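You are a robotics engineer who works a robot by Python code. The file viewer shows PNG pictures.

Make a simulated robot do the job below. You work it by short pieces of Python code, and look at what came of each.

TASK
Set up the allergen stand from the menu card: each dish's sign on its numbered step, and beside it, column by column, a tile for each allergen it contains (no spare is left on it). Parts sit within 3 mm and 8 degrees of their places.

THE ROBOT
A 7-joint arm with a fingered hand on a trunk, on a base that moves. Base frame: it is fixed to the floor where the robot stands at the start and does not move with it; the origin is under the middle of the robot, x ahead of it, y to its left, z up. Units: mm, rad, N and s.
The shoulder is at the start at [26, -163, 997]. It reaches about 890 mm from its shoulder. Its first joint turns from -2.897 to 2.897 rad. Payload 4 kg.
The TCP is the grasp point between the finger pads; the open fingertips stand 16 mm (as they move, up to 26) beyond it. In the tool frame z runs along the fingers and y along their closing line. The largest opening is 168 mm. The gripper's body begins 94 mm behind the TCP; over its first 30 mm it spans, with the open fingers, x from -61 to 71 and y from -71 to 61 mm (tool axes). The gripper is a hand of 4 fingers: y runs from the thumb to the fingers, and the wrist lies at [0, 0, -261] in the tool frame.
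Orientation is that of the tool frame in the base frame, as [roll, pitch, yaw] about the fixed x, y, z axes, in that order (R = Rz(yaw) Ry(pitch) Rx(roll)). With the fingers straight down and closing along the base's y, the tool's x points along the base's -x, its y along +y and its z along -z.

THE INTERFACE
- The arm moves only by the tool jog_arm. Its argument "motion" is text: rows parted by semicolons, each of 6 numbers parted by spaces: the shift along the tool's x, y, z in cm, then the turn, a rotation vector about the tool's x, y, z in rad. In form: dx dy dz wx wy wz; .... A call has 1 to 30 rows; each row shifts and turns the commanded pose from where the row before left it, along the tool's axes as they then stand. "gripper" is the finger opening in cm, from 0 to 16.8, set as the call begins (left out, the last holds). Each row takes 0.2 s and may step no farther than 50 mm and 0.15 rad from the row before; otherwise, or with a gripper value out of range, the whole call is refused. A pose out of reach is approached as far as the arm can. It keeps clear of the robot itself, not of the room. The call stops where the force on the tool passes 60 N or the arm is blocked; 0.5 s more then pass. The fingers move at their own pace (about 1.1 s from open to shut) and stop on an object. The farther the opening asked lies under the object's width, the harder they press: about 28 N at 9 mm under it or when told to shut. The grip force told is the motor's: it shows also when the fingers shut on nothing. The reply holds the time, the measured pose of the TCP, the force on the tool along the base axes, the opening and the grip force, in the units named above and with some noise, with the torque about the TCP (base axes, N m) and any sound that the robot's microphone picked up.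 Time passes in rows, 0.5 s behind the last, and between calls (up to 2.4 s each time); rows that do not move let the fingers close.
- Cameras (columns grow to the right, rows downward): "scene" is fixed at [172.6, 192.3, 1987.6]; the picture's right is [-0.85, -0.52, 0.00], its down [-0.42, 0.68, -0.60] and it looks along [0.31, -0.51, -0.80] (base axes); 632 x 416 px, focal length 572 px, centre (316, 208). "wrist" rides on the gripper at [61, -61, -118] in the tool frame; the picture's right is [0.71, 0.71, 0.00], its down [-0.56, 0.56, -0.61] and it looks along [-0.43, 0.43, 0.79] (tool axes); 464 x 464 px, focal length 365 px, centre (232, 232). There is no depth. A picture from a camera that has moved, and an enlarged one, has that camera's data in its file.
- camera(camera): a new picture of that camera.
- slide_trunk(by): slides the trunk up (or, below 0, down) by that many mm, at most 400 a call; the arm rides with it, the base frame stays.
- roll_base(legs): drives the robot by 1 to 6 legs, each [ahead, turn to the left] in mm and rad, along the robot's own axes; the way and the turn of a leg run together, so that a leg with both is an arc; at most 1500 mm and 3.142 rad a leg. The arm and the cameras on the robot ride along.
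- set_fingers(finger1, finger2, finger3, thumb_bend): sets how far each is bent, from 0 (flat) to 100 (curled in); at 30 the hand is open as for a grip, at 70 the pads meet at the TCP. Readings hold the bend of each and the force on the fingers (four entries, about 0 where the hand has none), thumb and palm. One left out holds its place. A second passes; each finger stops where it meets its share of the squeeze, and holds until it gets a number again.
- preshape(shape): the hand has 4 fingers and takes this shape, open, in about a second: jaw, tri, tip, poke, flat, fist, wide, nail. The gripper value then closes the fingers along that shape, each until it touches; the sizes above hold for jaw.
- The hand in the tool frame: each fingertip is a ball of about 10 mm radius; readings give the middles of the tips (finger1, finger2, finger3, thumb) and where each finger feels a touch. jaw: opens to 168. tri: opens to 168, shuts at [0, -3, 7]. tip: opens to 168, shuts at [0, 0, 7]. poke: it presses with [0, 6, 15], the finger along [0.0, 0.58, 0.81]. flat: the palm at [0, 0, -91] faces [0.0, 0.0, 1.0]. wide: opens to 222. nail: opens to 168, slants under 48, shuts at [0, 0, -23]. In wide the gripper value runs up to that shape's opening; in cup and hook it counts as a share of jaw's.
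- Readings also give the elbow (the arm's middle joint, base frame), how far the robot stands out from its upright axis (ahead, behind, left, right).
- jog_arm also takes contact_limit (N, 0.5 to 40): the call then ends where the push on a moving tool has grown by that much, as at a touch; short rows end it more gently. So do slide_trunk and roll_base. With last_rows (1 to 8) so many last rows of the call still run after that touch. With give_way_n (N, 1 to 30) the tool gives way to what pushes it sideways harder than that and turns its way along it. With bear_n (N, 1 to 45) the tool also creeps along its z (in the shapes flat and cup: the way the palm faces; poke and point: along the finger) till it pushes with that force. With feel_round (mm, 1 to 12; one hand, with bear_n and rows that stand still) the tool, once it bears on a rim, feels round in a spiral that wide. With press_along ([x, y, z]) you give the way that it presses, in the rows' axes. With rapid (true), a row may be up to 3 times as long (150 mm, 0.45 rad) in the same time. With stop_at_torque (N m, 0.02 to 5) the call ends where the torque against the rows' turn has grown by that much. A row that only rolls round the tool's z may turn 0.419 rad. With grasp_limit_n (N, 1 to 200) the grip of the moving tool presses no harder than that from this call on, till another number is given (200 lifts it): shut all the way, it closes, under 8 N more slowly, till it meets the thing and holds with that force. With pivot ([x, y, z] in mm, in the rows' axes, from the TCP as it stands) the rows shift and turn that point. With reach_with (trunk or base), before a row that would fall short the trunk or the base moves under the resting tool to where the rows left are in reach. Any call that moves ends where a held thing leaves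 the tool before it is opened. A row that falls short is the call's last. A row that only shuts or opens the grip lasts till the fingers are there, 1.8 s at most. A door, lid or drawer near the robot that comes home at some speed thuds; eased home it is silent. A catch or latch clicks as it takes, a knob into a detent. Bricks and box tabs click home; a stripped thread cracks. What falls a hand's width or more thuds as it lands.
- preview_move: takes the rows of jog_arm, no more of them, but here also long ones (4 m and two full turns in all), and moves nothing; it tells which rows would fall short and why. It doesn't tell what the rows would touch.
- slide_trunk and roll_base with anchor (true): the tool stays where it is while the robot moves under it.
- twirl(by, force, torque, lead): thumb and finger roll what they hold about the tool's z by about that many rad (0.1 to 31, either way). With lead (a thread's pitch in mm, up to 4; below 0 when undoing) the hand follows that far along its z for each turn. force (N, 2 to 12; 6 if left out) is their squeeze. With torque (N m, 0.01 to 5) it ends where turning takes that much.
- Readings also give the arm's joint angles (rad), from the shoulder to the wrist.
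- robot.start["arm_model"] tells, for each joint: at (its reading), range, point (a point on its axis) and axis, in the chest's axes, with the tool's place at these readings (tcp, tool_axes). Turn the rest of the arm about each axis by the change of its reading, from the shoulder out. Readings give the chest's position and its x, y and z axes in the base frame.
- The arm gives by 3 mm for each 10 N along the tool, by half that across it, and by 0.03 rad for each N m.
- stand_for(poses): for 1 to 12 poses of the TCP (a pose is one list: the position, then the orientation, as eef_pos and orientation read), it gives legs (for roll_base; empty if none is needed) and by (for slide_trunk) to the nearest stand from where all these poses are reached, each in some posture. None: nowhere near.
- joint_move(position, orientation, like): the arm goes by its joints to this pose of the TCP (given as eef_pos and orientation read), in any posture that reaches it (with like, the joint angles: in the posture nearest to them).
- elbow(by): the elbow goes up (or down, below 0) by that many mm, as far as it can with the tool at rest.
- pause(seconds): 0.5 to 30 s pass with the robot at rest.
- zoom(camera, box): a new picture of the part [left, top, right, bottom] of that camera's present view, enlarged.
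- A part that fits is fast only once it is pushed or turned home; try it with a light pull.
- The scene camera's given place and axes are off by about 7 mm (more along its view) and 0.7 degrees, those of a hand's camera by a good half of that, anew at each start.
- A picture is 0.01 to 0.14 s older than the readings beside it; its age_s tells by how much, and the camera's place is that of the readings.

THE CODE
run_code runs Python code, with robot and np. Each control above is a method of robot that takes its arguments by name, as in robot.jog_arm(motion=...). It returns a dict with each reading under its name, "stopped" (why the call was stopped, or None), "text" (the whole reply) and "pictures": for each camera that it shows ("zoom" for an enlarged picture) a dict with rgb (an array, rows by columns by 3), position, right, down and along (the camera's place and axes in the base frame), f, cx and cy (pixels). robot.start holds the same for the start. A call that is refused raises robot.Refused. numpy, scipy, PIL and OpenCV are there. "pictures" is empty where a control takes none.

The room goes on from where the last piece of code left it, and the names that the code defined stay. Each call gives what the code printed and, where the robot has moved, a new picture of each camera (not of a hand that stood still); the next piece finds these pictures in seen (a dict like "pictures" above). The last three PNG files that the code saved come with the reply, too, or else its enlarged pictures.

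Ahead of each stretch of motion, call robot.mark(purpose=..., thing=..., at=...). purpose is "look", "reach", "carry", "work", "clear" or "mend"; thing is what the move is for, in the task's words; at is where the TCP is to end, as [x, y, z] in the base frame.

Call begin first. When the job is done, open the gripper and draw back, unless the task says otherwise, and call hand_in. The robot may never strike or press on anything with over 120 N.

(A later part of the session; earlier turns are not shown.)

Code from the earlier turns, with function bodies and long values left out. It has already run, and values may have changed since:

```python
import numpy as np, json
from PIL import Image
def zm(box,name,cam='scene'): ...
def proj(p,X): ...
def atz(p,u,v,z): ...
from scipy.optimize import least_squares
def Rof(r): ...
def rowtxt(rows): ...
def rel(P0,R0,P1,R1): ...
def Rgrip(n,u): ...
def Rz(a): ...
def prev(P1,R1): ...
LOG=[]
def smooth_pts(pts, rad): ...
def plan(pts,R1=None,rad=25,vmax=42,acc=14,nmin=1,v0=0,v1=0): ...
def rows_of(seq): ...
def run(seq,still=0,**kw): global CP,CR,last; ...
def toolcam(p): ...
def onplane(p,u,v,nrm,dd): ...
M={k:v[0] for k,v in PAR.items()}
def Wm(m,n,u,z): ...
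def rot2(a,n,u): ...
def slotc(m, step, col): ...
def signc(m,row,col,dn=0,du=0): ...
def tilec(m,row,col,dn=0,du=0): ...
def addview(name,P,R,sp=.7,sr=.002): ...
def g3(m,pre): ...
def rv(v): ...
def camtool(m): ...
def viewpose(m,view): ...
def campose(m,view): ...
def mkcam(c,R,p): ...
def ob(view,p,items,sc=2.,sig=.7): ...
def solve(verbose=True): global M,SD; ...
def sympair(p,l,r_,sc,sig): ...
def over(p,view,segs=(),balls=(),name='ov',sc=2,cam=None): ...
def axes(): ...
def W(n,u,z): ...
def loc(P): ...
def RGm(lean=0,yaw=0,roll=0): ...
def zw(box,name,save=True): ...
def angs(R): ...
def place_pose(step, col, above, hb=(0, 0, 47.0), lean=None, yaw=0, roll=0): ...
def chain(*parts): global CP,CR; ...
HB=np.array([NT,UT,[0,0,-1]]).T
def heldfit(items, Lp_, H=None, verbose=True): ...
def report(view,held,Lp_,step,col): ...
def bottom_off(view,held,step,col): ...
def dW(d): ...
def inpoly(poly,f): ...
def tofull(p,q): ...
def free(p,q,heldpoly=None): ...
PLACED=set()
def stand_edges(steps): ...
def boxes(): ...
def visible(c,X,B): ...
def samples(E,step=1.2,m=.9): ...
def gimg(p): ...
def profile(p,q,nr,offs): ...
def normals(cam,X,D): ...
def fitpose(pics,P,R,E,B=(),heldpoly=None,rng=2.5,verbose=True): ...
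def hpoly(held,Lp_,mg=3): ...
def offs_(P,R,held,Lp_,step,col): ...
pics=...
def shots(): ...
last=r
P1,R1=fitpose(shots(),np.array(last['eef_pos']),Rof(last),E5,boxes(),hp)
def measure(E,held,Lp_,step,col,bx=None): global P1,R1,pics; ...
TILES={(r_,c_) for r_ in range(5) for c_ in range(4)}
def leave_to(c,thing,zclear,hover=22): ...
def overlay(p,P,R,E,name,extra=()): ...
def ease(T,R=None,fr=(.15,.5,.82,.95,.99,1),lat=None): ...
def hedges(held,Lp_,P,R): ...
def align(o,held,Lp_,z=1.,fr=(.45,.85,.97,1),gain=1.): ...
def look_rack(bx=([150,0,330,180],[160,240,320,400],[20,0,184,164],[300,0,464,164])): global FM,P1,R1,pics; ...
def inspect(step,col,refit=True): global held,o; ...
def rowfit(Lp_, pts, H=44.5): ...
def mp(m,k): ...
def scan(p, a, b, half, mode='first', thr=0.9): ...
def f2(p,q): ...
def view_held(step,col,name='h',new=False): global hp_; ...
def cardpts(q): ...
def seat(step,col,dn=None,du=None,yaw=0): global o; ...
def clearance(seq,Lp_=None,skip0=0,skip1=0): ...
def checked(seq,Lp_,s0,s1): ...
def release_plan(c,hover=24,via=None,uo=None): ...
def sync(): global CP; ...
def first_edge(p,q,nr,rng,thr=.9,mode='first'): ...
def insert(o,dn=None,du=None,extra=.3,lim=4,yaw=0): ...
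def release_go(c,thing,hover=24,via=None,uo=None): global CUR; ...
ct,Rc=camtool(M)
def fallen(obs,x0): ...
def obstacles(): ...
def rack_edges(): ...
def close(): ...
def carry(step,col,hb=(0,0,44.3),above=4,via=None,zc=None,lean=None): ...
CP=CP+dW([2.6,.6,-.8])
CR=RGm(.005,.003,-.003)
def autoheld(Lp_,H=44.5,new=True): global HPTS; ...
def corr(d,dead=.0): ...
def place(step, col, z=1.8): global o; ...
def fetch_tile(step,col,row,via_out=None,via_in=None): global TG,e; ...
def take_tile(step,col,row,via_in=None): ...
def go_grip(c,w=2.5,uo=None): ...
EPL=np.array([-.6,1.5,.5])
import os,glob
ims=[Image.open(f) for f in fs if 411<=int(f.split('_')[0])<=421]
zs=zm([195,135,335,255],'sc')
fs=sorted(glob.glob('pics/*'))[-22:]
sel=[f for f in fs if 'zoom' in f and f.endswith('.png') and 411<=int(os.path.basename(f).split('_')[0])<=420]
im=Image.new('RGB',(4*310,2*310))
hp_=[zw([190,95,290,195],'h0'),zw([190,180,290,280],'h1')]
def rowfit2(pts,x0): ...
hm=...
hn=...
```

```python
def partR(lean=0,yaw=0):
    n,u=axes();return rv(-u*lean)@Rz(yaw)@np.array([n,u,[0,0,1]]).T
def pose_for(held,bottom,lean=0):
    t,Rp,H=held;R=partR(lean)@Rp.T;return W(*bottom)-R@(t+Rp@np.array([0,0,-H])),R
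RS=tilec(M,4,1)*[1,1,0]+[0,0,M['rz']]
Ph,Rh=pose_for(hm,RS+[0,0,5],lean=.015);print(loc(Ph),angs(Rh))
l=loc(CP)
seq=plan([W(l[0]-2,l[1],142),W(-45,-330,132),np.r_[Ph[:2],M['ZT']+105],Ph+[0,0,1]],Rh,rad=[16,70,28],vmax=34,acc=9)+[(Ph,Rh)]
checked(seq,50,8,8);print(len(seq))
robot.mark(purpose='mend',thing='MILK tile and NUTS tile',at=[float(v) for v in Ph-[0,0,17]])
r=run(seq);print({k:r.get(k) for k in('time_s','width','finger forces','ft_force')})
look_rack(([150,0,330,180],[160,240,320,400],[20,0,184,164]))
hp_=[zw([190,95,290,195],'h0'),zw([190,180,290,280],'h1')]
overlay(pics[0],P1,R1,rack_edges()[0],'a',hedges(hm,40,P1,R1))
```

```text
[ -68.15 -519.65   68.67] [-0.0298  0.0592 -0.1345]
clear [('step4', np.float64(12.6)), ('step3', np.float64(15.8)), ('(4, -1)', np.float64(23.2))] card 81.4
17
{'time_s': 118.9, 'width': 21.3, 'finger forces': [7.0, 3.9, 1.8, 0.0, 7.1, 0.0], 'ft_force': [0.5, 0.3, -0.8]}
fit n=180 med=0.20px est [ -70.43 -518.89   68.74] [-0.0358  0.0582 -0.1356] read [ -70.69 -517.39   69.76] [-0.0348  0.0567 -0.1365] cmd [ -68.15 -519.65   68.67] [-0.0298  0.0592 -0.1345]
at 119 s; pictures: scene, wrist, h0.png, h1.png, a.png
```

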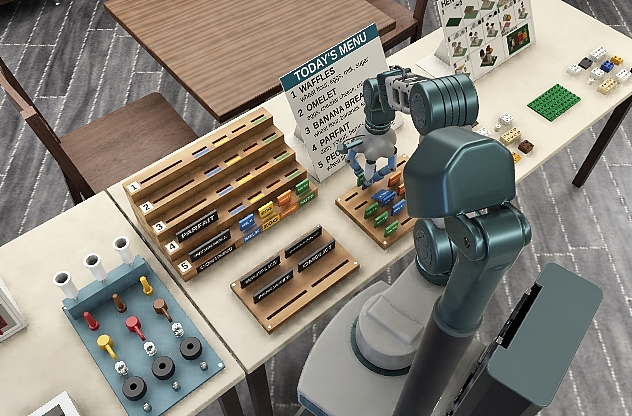

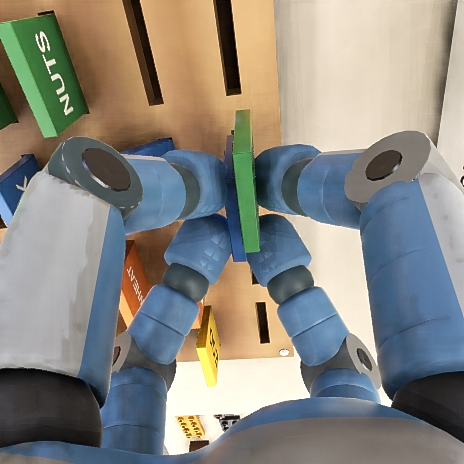

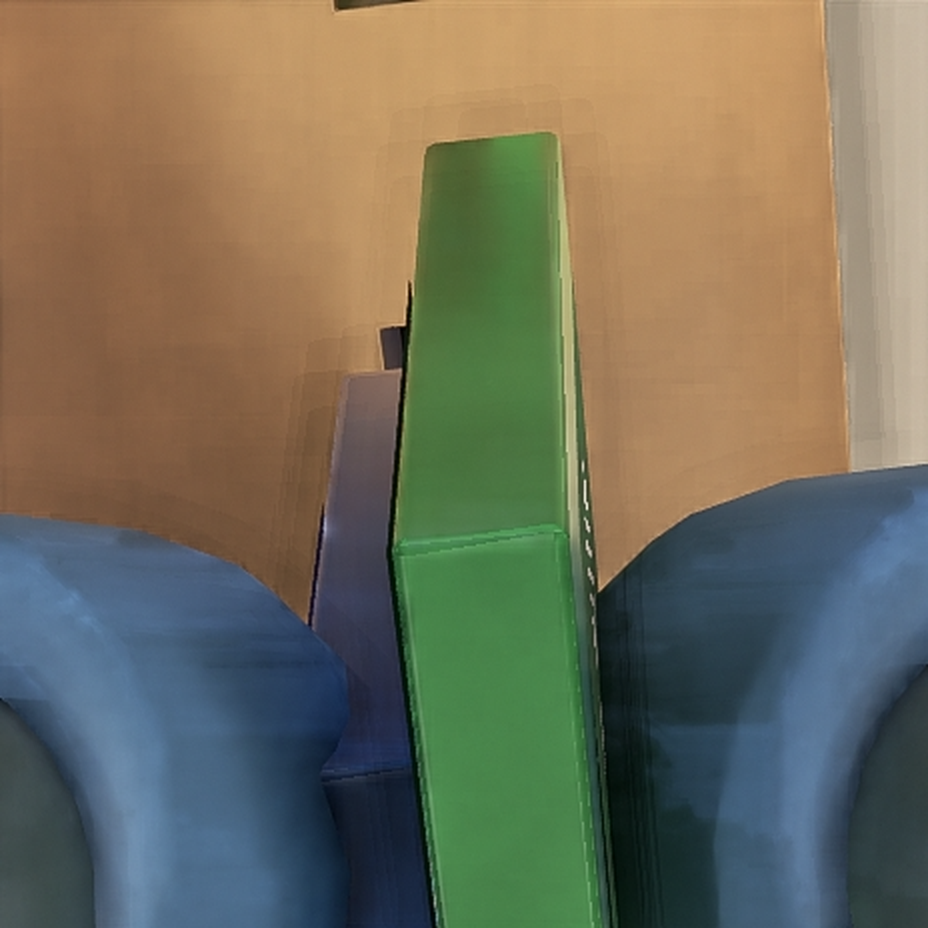

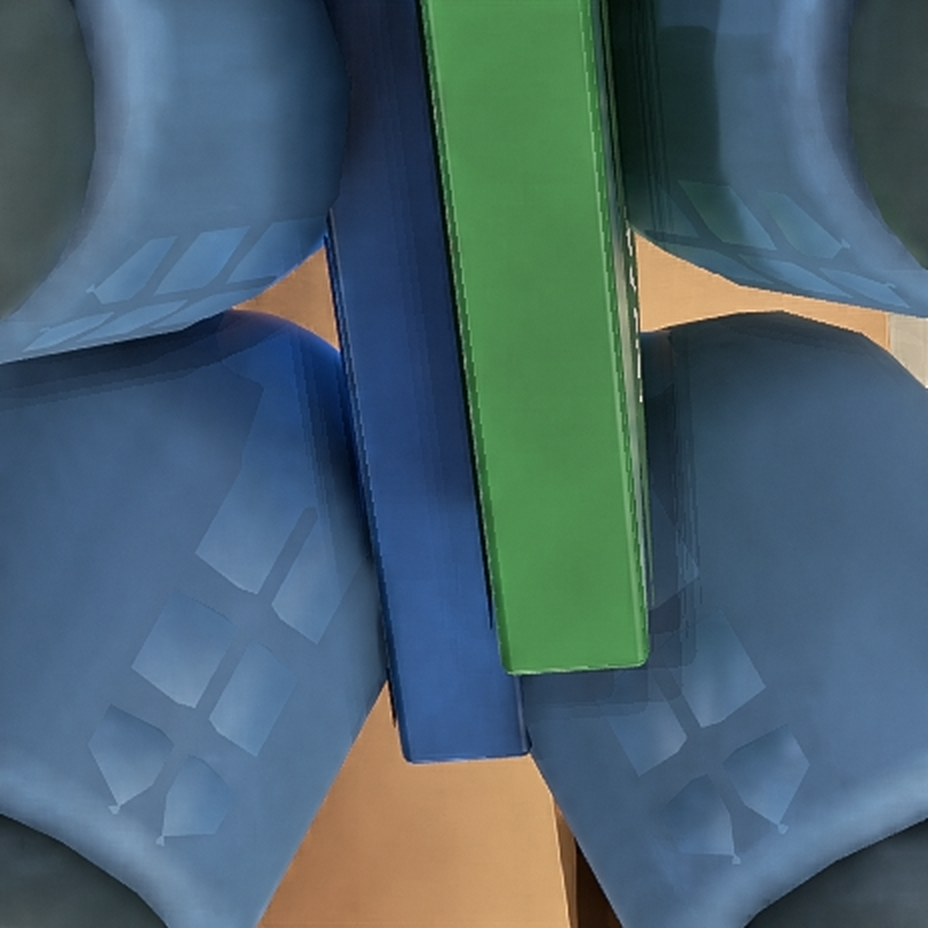

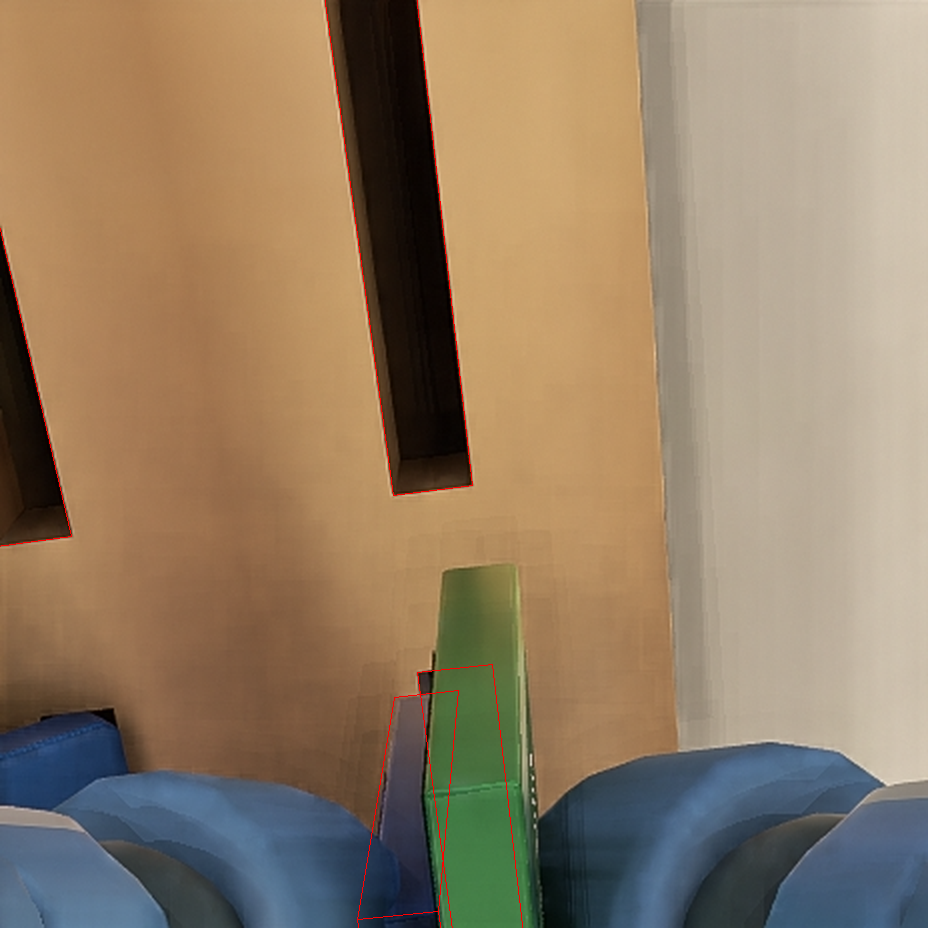

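```python
hm=rowfit2([(0,(-3,20,-44.5),(342,375),'xy'),(0,(0,20,0),(365,770),'y'),(1,(-3,-20,0),(403,763),'xy'),(1,(3,-20,0),(529,755),'xy'),(1,(-3,1.2,0),(341,290),'x')],[-2,0,0,0,0,.1])
def roffs(held,RS):
    t,Rp,H=held
    return np.array([np.round(loc(P1+R1@(t+Rp@np.array([0,b*20,-H])))-RS-[0,b*20,0],2) for b in (1,0,-1)])
o=roffs(hm,RS);print(o)
run(ease(CP+dW([-o[1,0]*.75,-o[1,1]*.6,1.8-o[1,2]]),Rz(.008)@CR,fr=(.6,.95,1)))
look_rack(([150,0,330,180],[160,240,320,400],[20,0,184,164]));o=roffs(hm,RS);print(o)
p=zw([190,95,290,195],'',False);overlay(p,P1,R1,rack_edges()[0],'a',hedges(hm,40,P1,R1))
```

```text
held [-0.854, 0.074, 0.384, -0.056, -0.043, 0.128] res [0.0, 0.1, 0.1, -1.1, 0.2, 1.0, -0.3, 0.0]
   BL [ -1.3  17.5 -45.2]
   BR [  3.7 -22.1 -42.8]
   TL [-3.4 19.9 -0.8]
   TR [  1.7 -19.7   1.5]
[[-2.31  0.52  4.73]
 [-2.47  0.52  4.69]
 [-2.64  0.52  4.66]]
fit n=170 med=0.19px est [ -67.37 -519.79   66.  ] [-0.0365  0.0592 -0.1265] read [ -67.87 -518.86   67.06] [-0.0364  0.0594 -0.1264] cmd [ -66.3  -519.96   65.78] [-0.0301  0.059  -0.1265]
[[ 0.55 -0.34  2.02]
 [ 0.56 -0.34  1.96]
 [ 0.58 -0.34  1.89]]
at 120 s; pictures: scene, wrist, a.png
```

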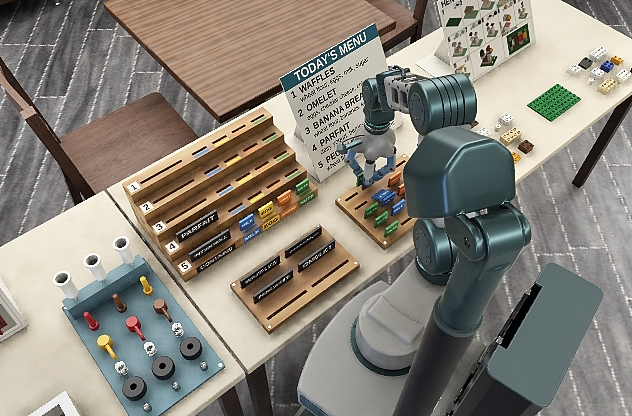

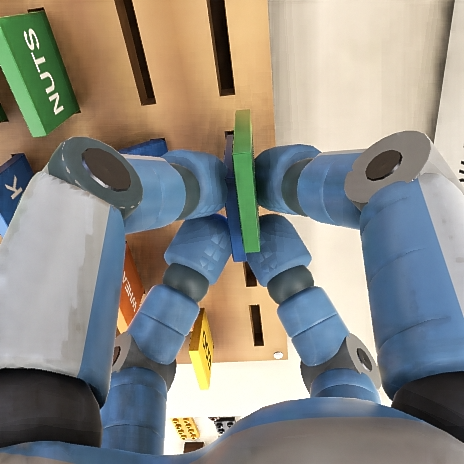

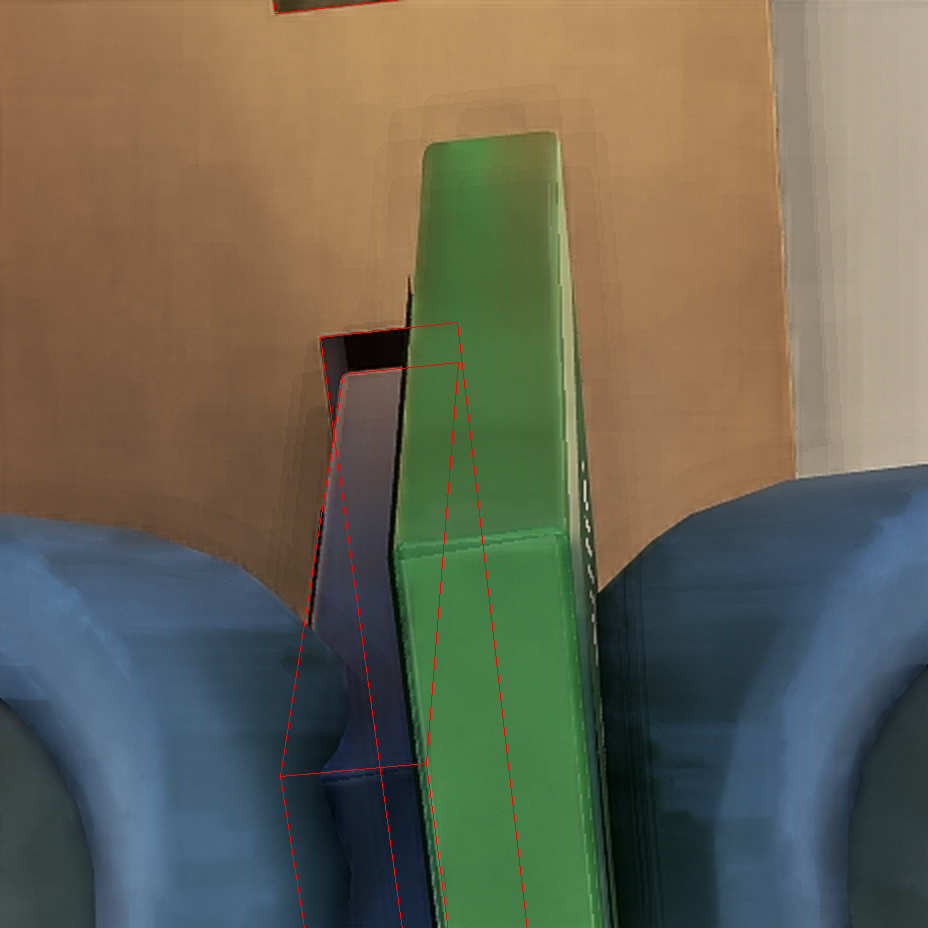

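```python
h=o[1,2]
r=run([(CP+dW([-.35,0,-z]),CR) for z in (.5,h+1.5,h+5.5,h+9.5,h+12.2)],contact_limit=3);print({k:r.get(k) for k in('time_s','width','finger forces','ft_force')})
look_rack(([150,0,330,180],[160,240,320,400],[20,0,184,164]));o=roffs(hm,RS);print(o);print('nuts',roffs(hn,RS))
if r['stopped']: sync()
p=zw([190,95,290,195],'',False);overlay(p,P1,R1,rack_edges()[0],'a',hedges(hm,40,P1,R1))
z=zm([345,150,405,205],'sc')
```

```text
{'time_s': 121.6, 'width': 22.2, 'finger forces': [7.1, 4.4, 2.0, 0.0, 7.2, 0.0], 'ft_force': [0.3, -0.4, 0.2]}
fit n=156 med=0.13px est [ -67.71 -519.91   51.85] [-0.0372  0.0583 -0.1267] read [ -69.06 -520.32   51.86] [-0.0364  0.0594 -0.1264] cmd [ -66.65 -519.96   51.62] [-0.0301  0.059  -0.1265]
[[  0.18  -0.5  -12.15]
 [  0.2   -0.5  -12.19]
 [  0.21  -0.5  -12.24]]
nuts [[ 6.29 14.04  0.36]
 [ 6.11 14.04  0.27]
 [ 5.93 14.05  0.17]]
sc (416, 632, 3) {'position': array([ 172.6,  192.3, 1987.6]), 'right': array([-0.8541, -0.5202,  0.    ]), 'down': array([-0.4167,  0.6842, -0.5985]), 'along': array([ 0.3113, -0.5112, -0.8011]), 'f': 4322.4, 'cx': -130.3, 'cy': 438.7, 'age_s': 0.067}
at 122 s; pictures: scene, wrist, a.png, sc.png
```

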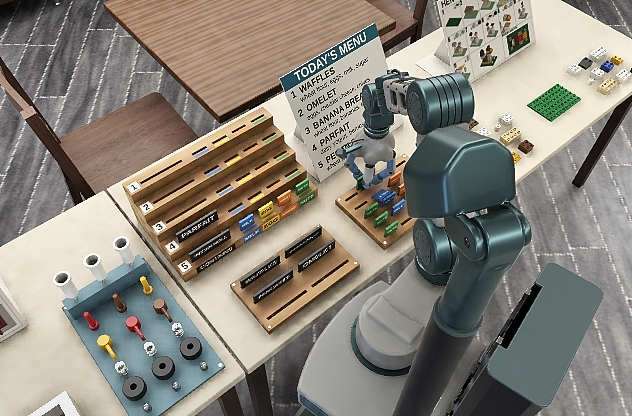

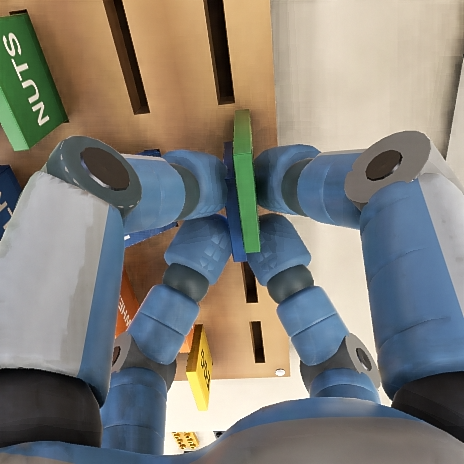

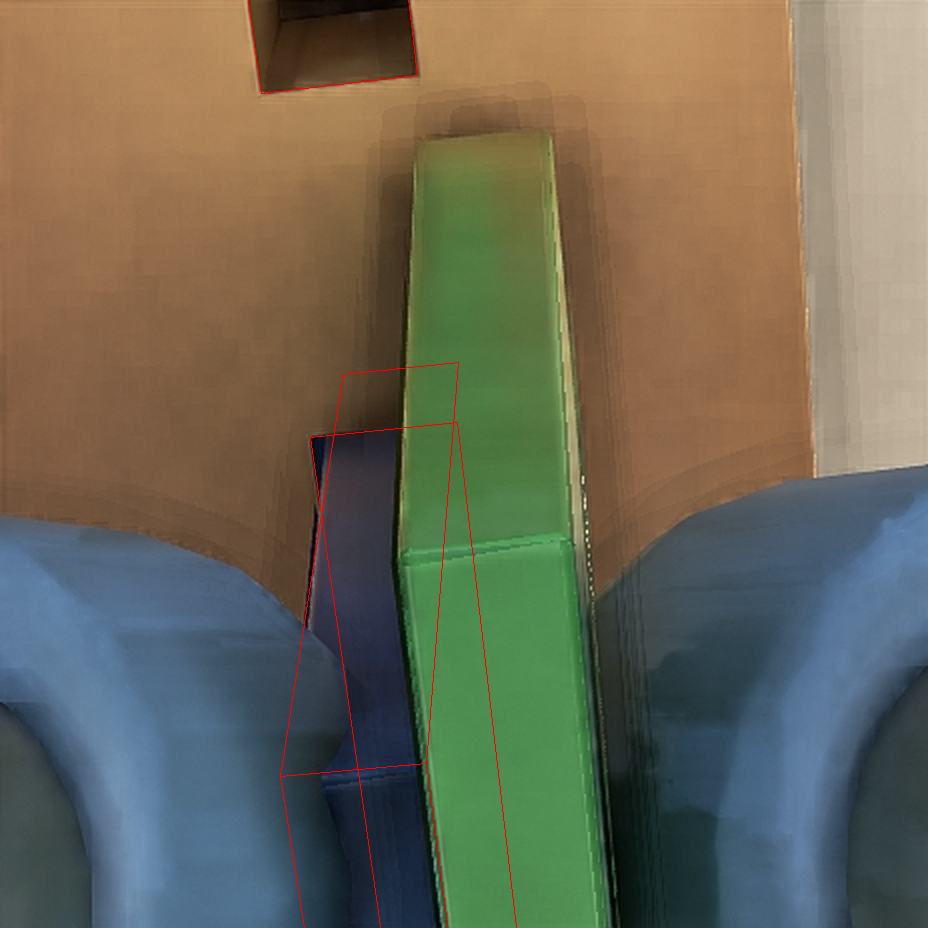

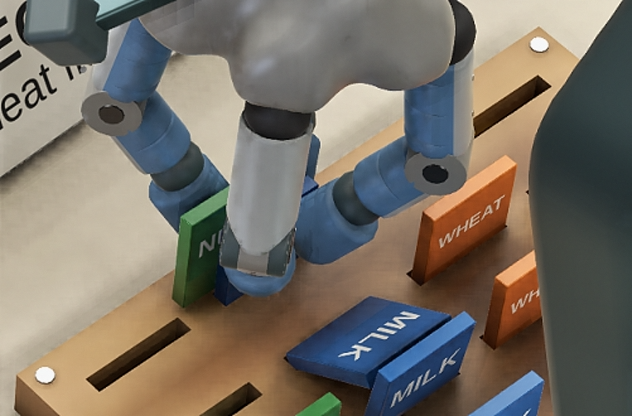

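```python
TILES.discard((0,1))
eo=loc(P1)-loc(CP);l=loc(P1)
tgt=RS+[6.1,17,44.6+1.9]
Ra=RGm(0.,.02,-.01);Rb=RGm(0.004,-.08,0)
A1=W(RS[0]+3.2,l[1]+1,l[2]+4)-dW(eo);A2=W(RS[0]+4.2,tgt[1]-5,tgt[2]-1)-dW(eo);A3=W(*tgt)-dW(eo)
seq=[(CP,CR)]+ease(A1,Ra,fr=(.45,1))+[((A1+A2)/2,RGm(0,-.02,0)),(A2,RGm(.002,-.06,0)),(A2+(A3-A2)*.85,Rb),(A3,Rb)]
robot.mark(purpose='mend',thing='NUTS tile',at=[float(v) for v in A3])
r=run(seq,gripper=3.7);print({k:r.get(k) for k in('time_s','width','finger forces','ft_force')})
look_rack(([150,0,330,180],[160,240,320,400],[20,0,184,164]));print(np.round(loc(P1)-tgt,2))
p=zw([160,100,320,280],'a')
z=zm([345,150,405,205],'sc')
```

```text
{'time_s': 124.1, 'width': 38.1, 'finger forces': [0.0, 0.1, 0.1, 0.0, 0.1, 0.0], 'ft_force': [-0.1, 0.5, -0.7]}
fit n=164 med=0.16px est [ -62.17 -501.61   66.14] [-0.0039 -0.0001 -0.0845] read [ -61.96 -501.75   65.46] [-0.0026 -0.0002 -0.0839] cmd [ -61.3  -502.21   66.24] [ 0.004   0.0002 -0.08  ]
[ 0.19  0.55 -0.33]
sc (416, 632, 3) {'position': array([ 172.6,  192.3, 1987.6]), 'right': array([-0.8541, -0.5202,  0.    ]), 'down': array([-0.4167,  0.6842, -0.5985]), 'along': array([ 0.3113, -0.5112, -0.8011]), 'f': 4322.4, 'cx': -130.3, 'cy': 438.7, 'age_s': 0.089}
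at 124 s; pictures: scene, wrist, a.png, sc.png
```

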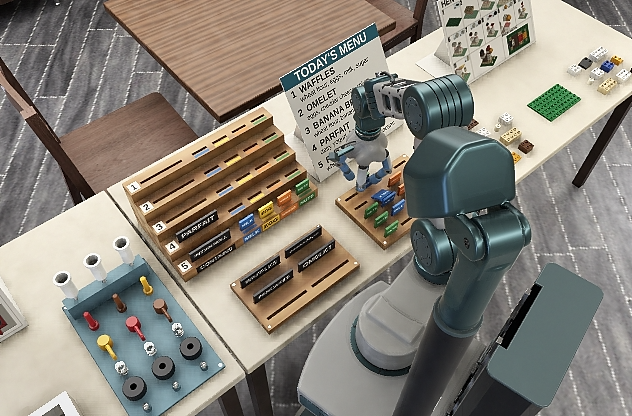

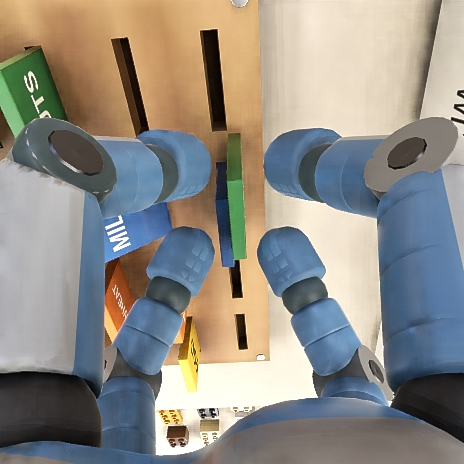

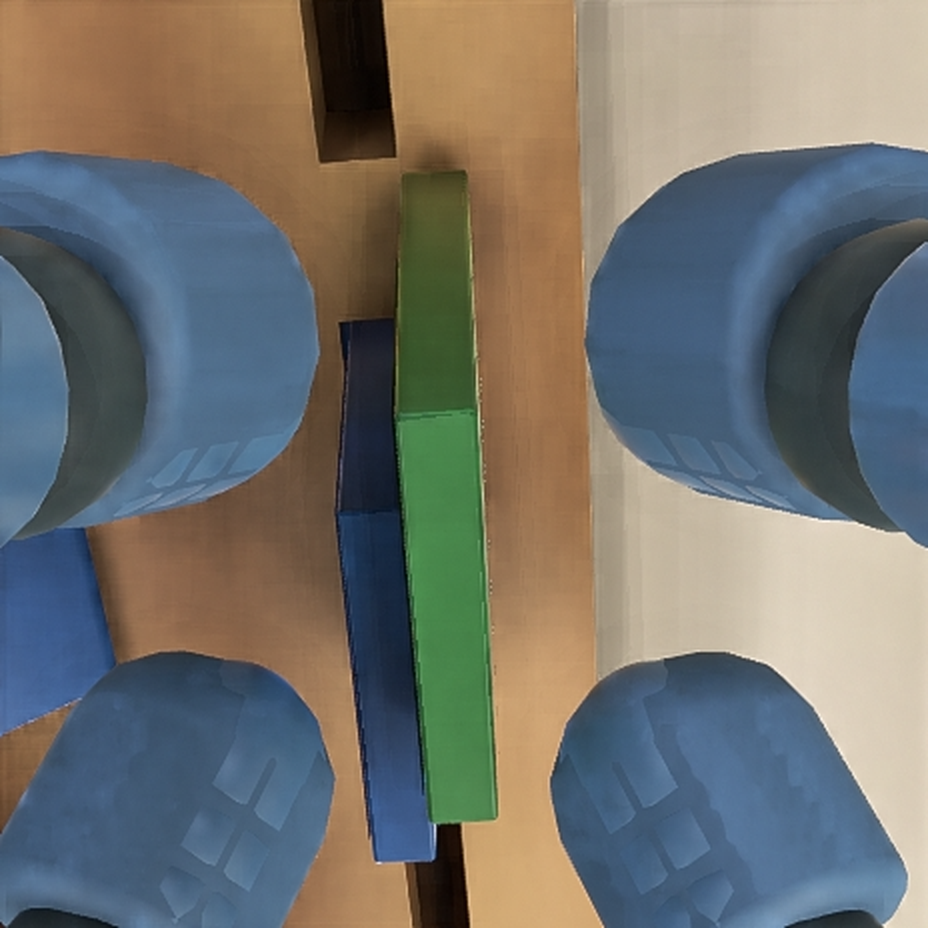

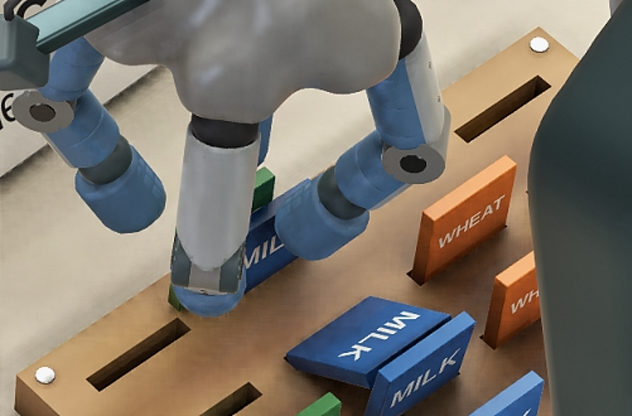

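```python
cw=mkcam(P1+R1@ct,R1@Rc,p)
c4=np.array([loc(atz(cw,u/2,v/2,M['ZT']+64.5)) for u,v in [(397,413),(478,410),(431,823),(498,821)]])-RS;print(c4)
cN=c4.mean(0);eo=loc(P1)-loc(CP)
tgt=RS+[cN[0]-.1,max(cN[1]+2.5,16.5),44.6+1.6]
r=run(ease(W(*tgt)-dW(eo),RGm(.004,.003,-.08),fr=(.6,1)));look_rack(([150,0,330,180],[160,240,320,400],[20,0,184,164]));print(np.round(loc(P1)-tgt,2))
r=run([],still=1,gripper=0,grasp_limit_n=8);print({k:r.get(k) for k in('time_s','width','finger forces','ft_force','touch','fingertips')})
p=zw([160,100,320,280],'a')
```

```text
[[ 4.06944667 36.28938909 44.5348323 ]
 [ 9.89944667 36.06938909 44.5348323 ]
 [ 3.32944667 -3.69061091 44.5348323 ]
 [ 9.02944667 -3.91061091 44.5348323 ]]
fit n=141 med=0.22px est [ -62.47 -500.71   67.11] [-0.0014 -0.0779  0.0012] read [ -63.7  -500.65   67.26] [-0.001  -0.0768  0.0026] cmd [ -61.11 -501.07   66.27] [ 0.0039 -0.08    0.0028]
[-0.49 -0.24  0.94]
{'time_s': 126.3, 'width': 12.7, 'finger forces': [6.4, 5.7, 7.1, 0.0, 5.9, 0.0], 'ft_force': [-0.1, -0.8, 0.4], 'touch': [[10.5, -5.2, 7.2], [-5.1, 9.8, 8.3], [-14.0, 5.5, 13.9], [5.2, -9.4, 5.2]], 'fingertips': [[14.8, -0.1, 6.0], [0.2, 14.9, 6.2], [-15.4, 0.4, 6.7], [-0.3, -14.4, 6.2]]}
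at 126 s; pictures: scene, wrist, a.png
```

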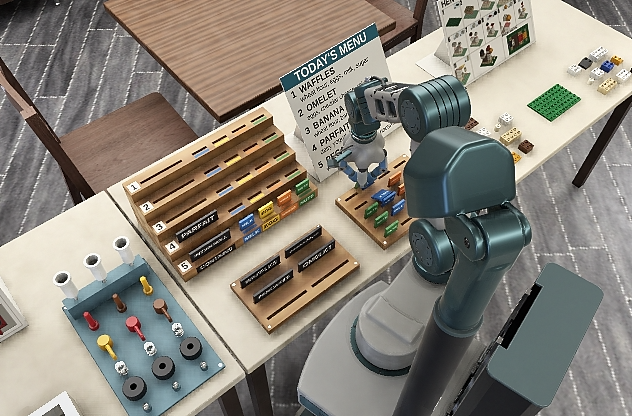

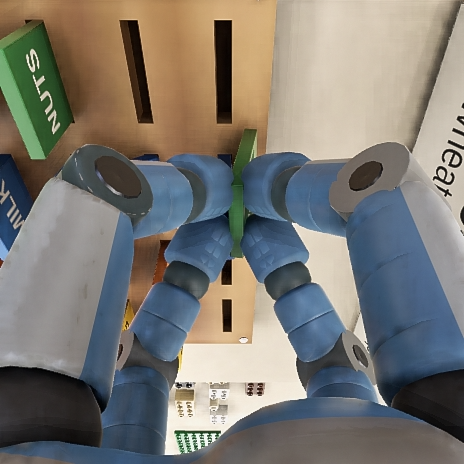

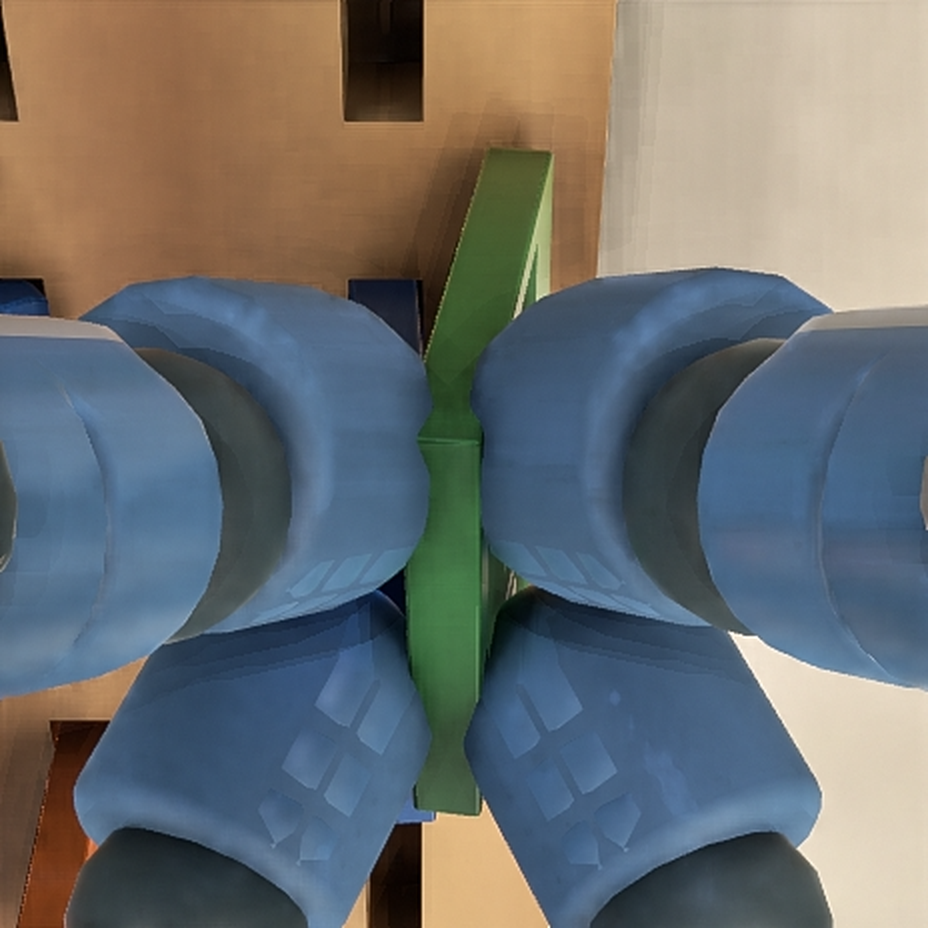

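```python
r=run([(CP+dW(d),CR) for d in ([.3,0,1.2],[.7,0,3.2],[1,0,6],[1,0,9],[1,0,10])]);print({k:r.get(k) for k in('time_s','width','finger forces','ft_force','touch','fingertips')})
look_rack(([150,0,330,180],[160,240,320,400],[20,0,184,164]))
hp_=[zw([190,95,290,195],'h0'),zw([190,180,290,280],'h1')]
z=zm([345,150,405,205],'sc')
```

```text
{'time_s': 127.8, 'width': 12.7, 'finger forces': [6.6, 6.6, 6.8, 0.1, 6.2, 0.0], 'ft_force': [-0.1, -0.2, -0.2], 'touch': [[9.3, -4.6, 6.2], [-4.5, 9.4, 6.5], [-7.8, 4.6, 5.7], [5.0, -8.3, 5.0]], 'fingertips': [[14.8, -0.1, 6.0], [0.2, 14.9, 6.2], [-13.4, -0.5, 6.1], [-0.3, -14.4, 6.2]]}
fit n=150 med=0.22px est [ -60.54 -499.74   76.99] [-0.0017 -0.0779  0.0005] read [ -61.37 -499.12   76.66] [-0.001  -0.0768  0.0016] cmd [ -60.11 -501.07   76.27] [ 0.0039 -0.08    0.0028]
sc (416, 632, 3) {'position': array([ 172.6,  192.3, 1987.6]), 'right': array([-0.8541, -0.5202,  0.    ]), 'down': array([-0.4167,  0.6842, -0.5985]), 'along': array([ 0.3113, -0.5112, -0.8011]), 'f': 4322.4, 'cx': -130.3, 'cy': 438.7, 'age_s': 0.084}
at 128 s; pictures: scene, wrist, h0.png, h1.png, sc.png
```

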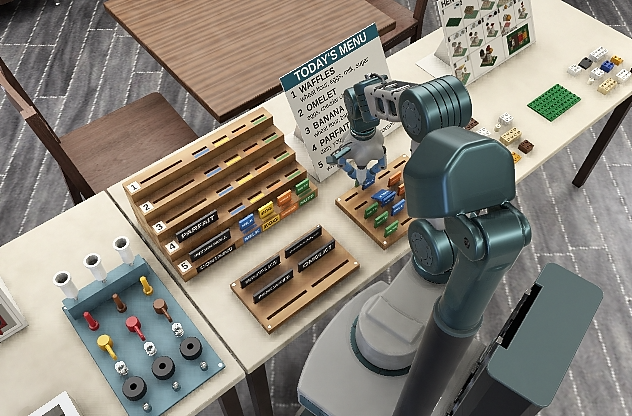

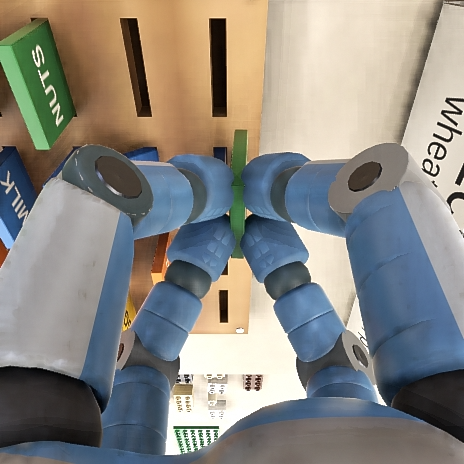

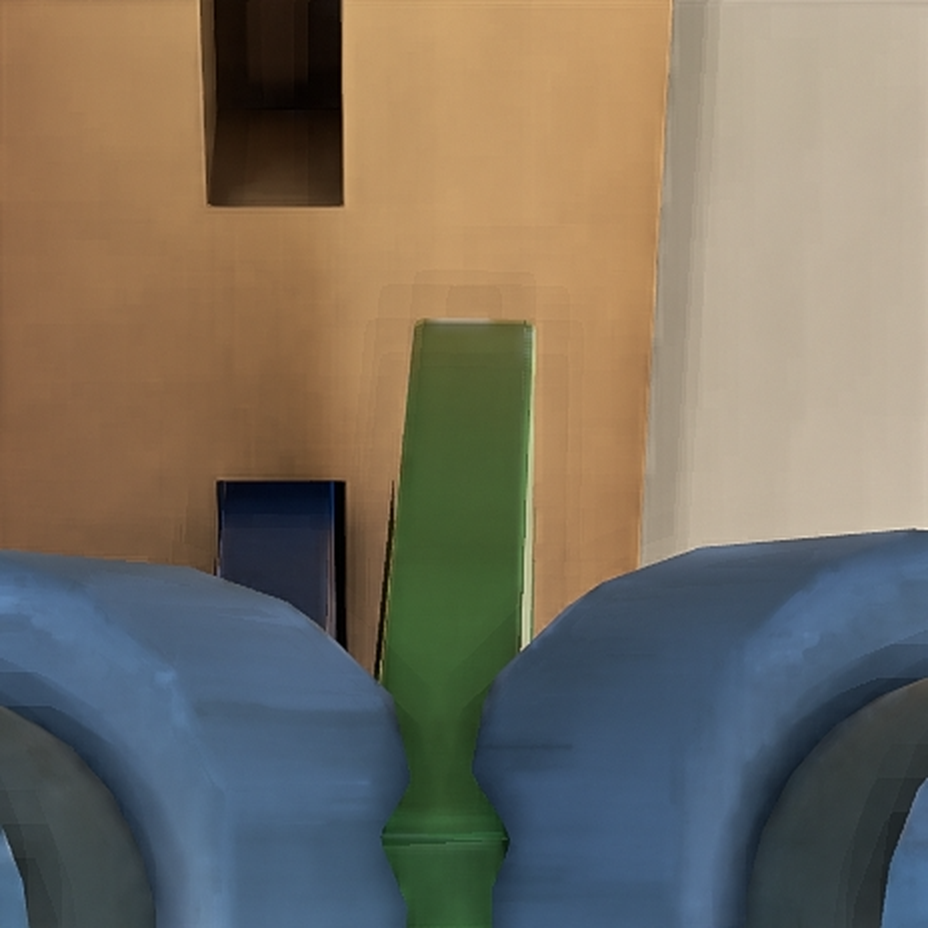

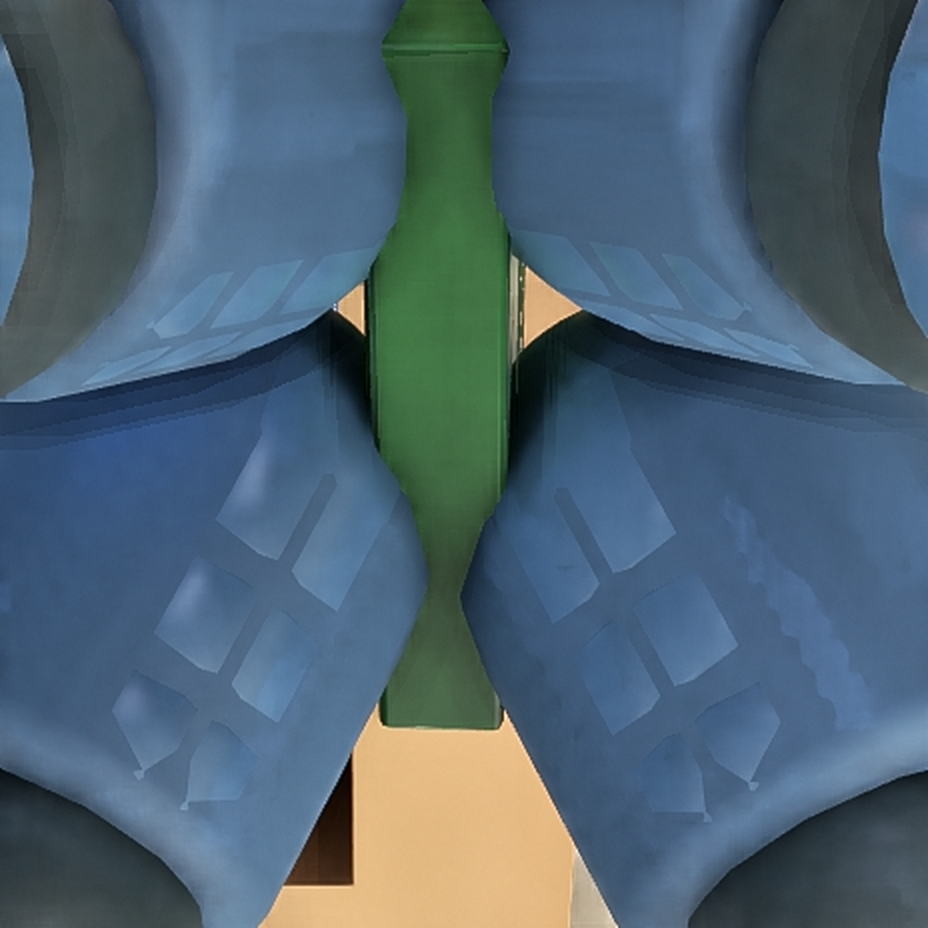

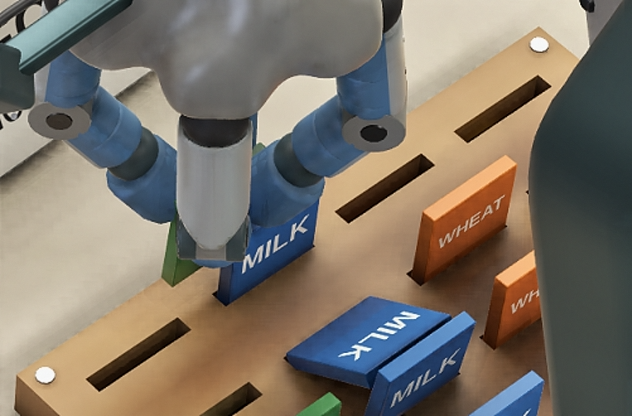

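```python
TILES.add((4,1));CUR='NUTS tile'
held=rowfit2([(0,(0,20,-44.5),(474,320),'xy'),(0,(0,20,0),(445,836),'y'),(1,(0,-20,0),(442,728),'xy'),(1,(0,1.,0),(440,330),'x')],[0,-3,-2,.08,0,0])
def carry_held(step,col,held,lean=.05,above=4.5,via=None,zc=116,lift=0,purpose='carry'):
    Ph,Rh=pose_for(held,slotc(M,step,col)+[0,0,above],lean);Ph=Ph-dW(EPL)
    z1=M['ZT']+zc;z2=max(z1,Ph[2]+26)
    pts=[np.r_[CP[:2],z1]]+(via or [])+[np.r_[Ph[:2],z2],Ph+[0,0,1.5]]
    seq=chain(*(([([CP+[0,0,lift]],None,dict(acc=4,v1=8))] if lift else [])+[(pts,Rh,dict(v0=6 if lift else 0,rad=[14]+[70]*len(via or [])+[24],vmax=36,acc=10))]))+[(Ph,Rh)]
    checked(seq,40,20,8)
    robot.mark(purpose=purpose,thing=CUR,at=[float(v) for v in Ph-[0,0,12+above]])
    r=run(seq);print(len(seq),{k:r.get(k) for k in('time_s','width','finger forces','ft_force')});assert not r['stopped'];return r
EPL=np.array([-.6,1.5,.5])
carry_held(4,3,held,via=[W(-15,-378,140)])
inspect(4,3);view_held(4,3)
```

```text
held [0.358, -3.638, -3.272, 0.077, -0.053, 0.015] res [-0.0, 0.0, -0.0, -0.0, 0.0, 0.0]
   BL [  2.3  19.7 -46.1]
   BR [  3.  -20.1 -49.1]
   TL [ 0.  16.3 -1.7]
   TR [  0.7 -23.6  -4.8]
clear [('rack(4, 1)', np.float64(3.1)), ('step4', np.float64(16.2)), ('card', np.float64(16.8))] card 16.8
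Traceback (most recent call last):
  File "code74", line 12, in <module>
    carry_held(4,3,held,via=[W(-15,-378,140)])
    ~~~~~~~~~~^^^^^^^^^^^^^^^^^^^^^^^^^^^^^^^^
  File "code74", line 8, in carry_held
    checked(seq,40,20,8)
    ~~~~~~~^^^^^^^^^^^^^
  File "code54", line 26, in checked
    assert clearance(seq,Lp_,s0,s1)>4
           ^^^^^^^^^^^^^^^^^^^^^^^^^^
AssertionError
at 128 s; pictures: none, as the robot has not moved
```

```python
_ck=checked
def checked(seq,Lp_,s0,s1): _ck(seq,Lp_,34,s1)
carry_held(4,3,held,via=[W(-15,-378,142)],zc=124)
checked=_ck
inspect(4,3);view_held(4,3)
```

```text
clear [('step4', np.float64(16.5)), ('card', np.float64(16.8)), ('rack(4, 1)', np.float64(19.3))] card 16.8
12 {'time_s': 130.7, 'width': 12.5, 'finger forces': [6.9, 7.4, 7.8, 0.0, 6.4, 0.1], 'ft_force': [-0.2, -0.2, -0.5]}
bottom x [469.0, 467.0, 466.0, 465.0, 465.0, 464.0, 464.0] rows [np.float64(128.9), np.float64(258.3), np.float64(183.9)] sides 1
held [0.257, -2.803, -2.582, 0.069, -0.034, -0.006] res [-0.0, -0.0, 0.1, -0.1, 0.0]
fit n=125 med=0.24px est [  59.91 -363.16  116.2 ] [-0.0054 -0.0726 -0.0168] read [  60.81 -364.46  115.46] [-0.0073 -0.0739 -0.0165] cmd [  60.77 -366.01  116.48] [-0.0026 -0.0765 -0.0165]
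t 130.7 F [-0.2, -0.2, -0.5] offs [[-0.84, 2.04, 4.22], [-1.27, 2.04, 4.3], [-1.71, 2.05, 4.38]]
at 131 s; pictures: scene, wrist, h.png
```

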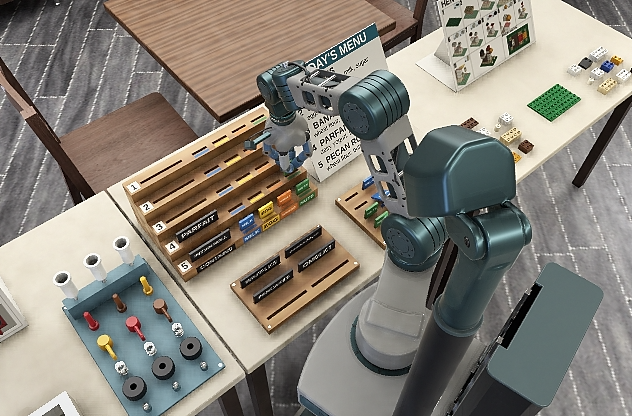

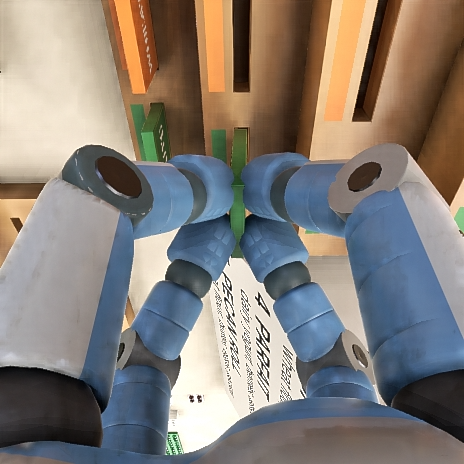

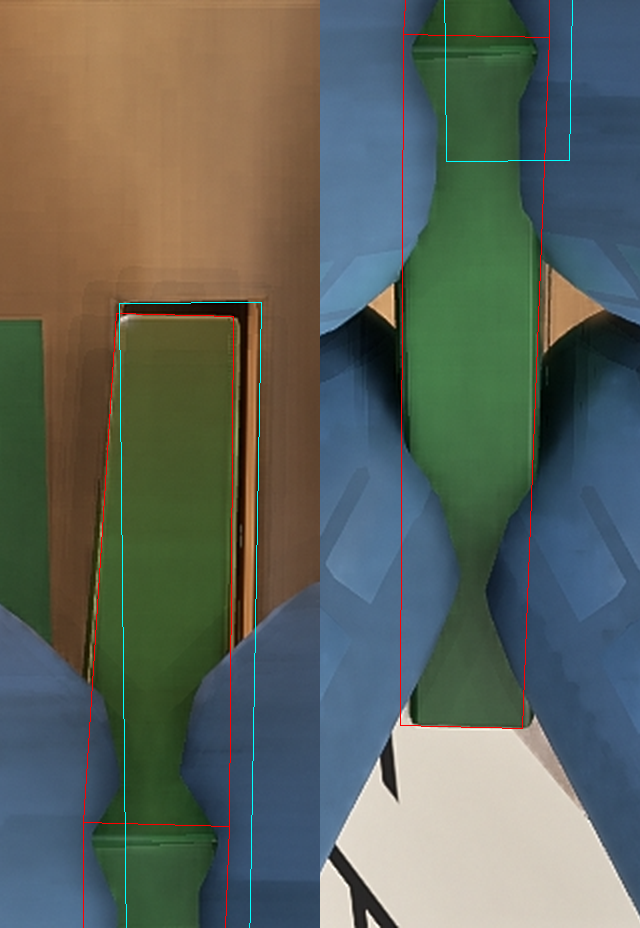

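```python
held=rowfit2([(0,(0,20,-44.5),(470,315),'xy'),(0,(0,20,0),(445,836),'y'),(1,(0,-20,0),(442,726),'xy'),(1,(0,1.,0),(440,330),'x')],[0,-3,-2,.08,0,0])
o=offs_(P1,R1,held,40,4,3);print(o)
run(align(o,held,40,z=1.8,fr=(.6,.95,1),gain=.85));o=inspect(4,3,refit=False);view_held(4,3,new=True)
```

```text
held [0.354, -3.497, -3.151, 0.082, -0.048, 0.015] res [-0.0, 0.0, -0.0, -0.0, 0.0, 0.0]
   BL [  2.1  20.1 -45.8]
   BR [  2.8 -19.8 -49.1]
   TL [ 0.  16.4 -1.5]
   TR [  0.7 -23.4  -4.8]
[[-0.59  1.91  3.99]
 [-0.59  1.91  3.81]
 [-0.6   1.91  3.62]]
fit n=126 med=0.25px est [  60.03 -365.5   113.8 ] [-0.0048 -0.0731 -0.0169] read [  60.05 -365.98  114.36] [-0.0073 -0.0739 -0.0165] cmd [  61.27 -367.63  114.47] [-0.0026 -0.0765 -0.0163]
t 131.4 F [0.5, 0.4, -0.3] offs [[-0.44, -0.45, 1.58], [-0.45, -0.45, 1.41], [-0.46, -0.45, 1.24]]
at 131 s; pictures: scene, wrist, h.png
```

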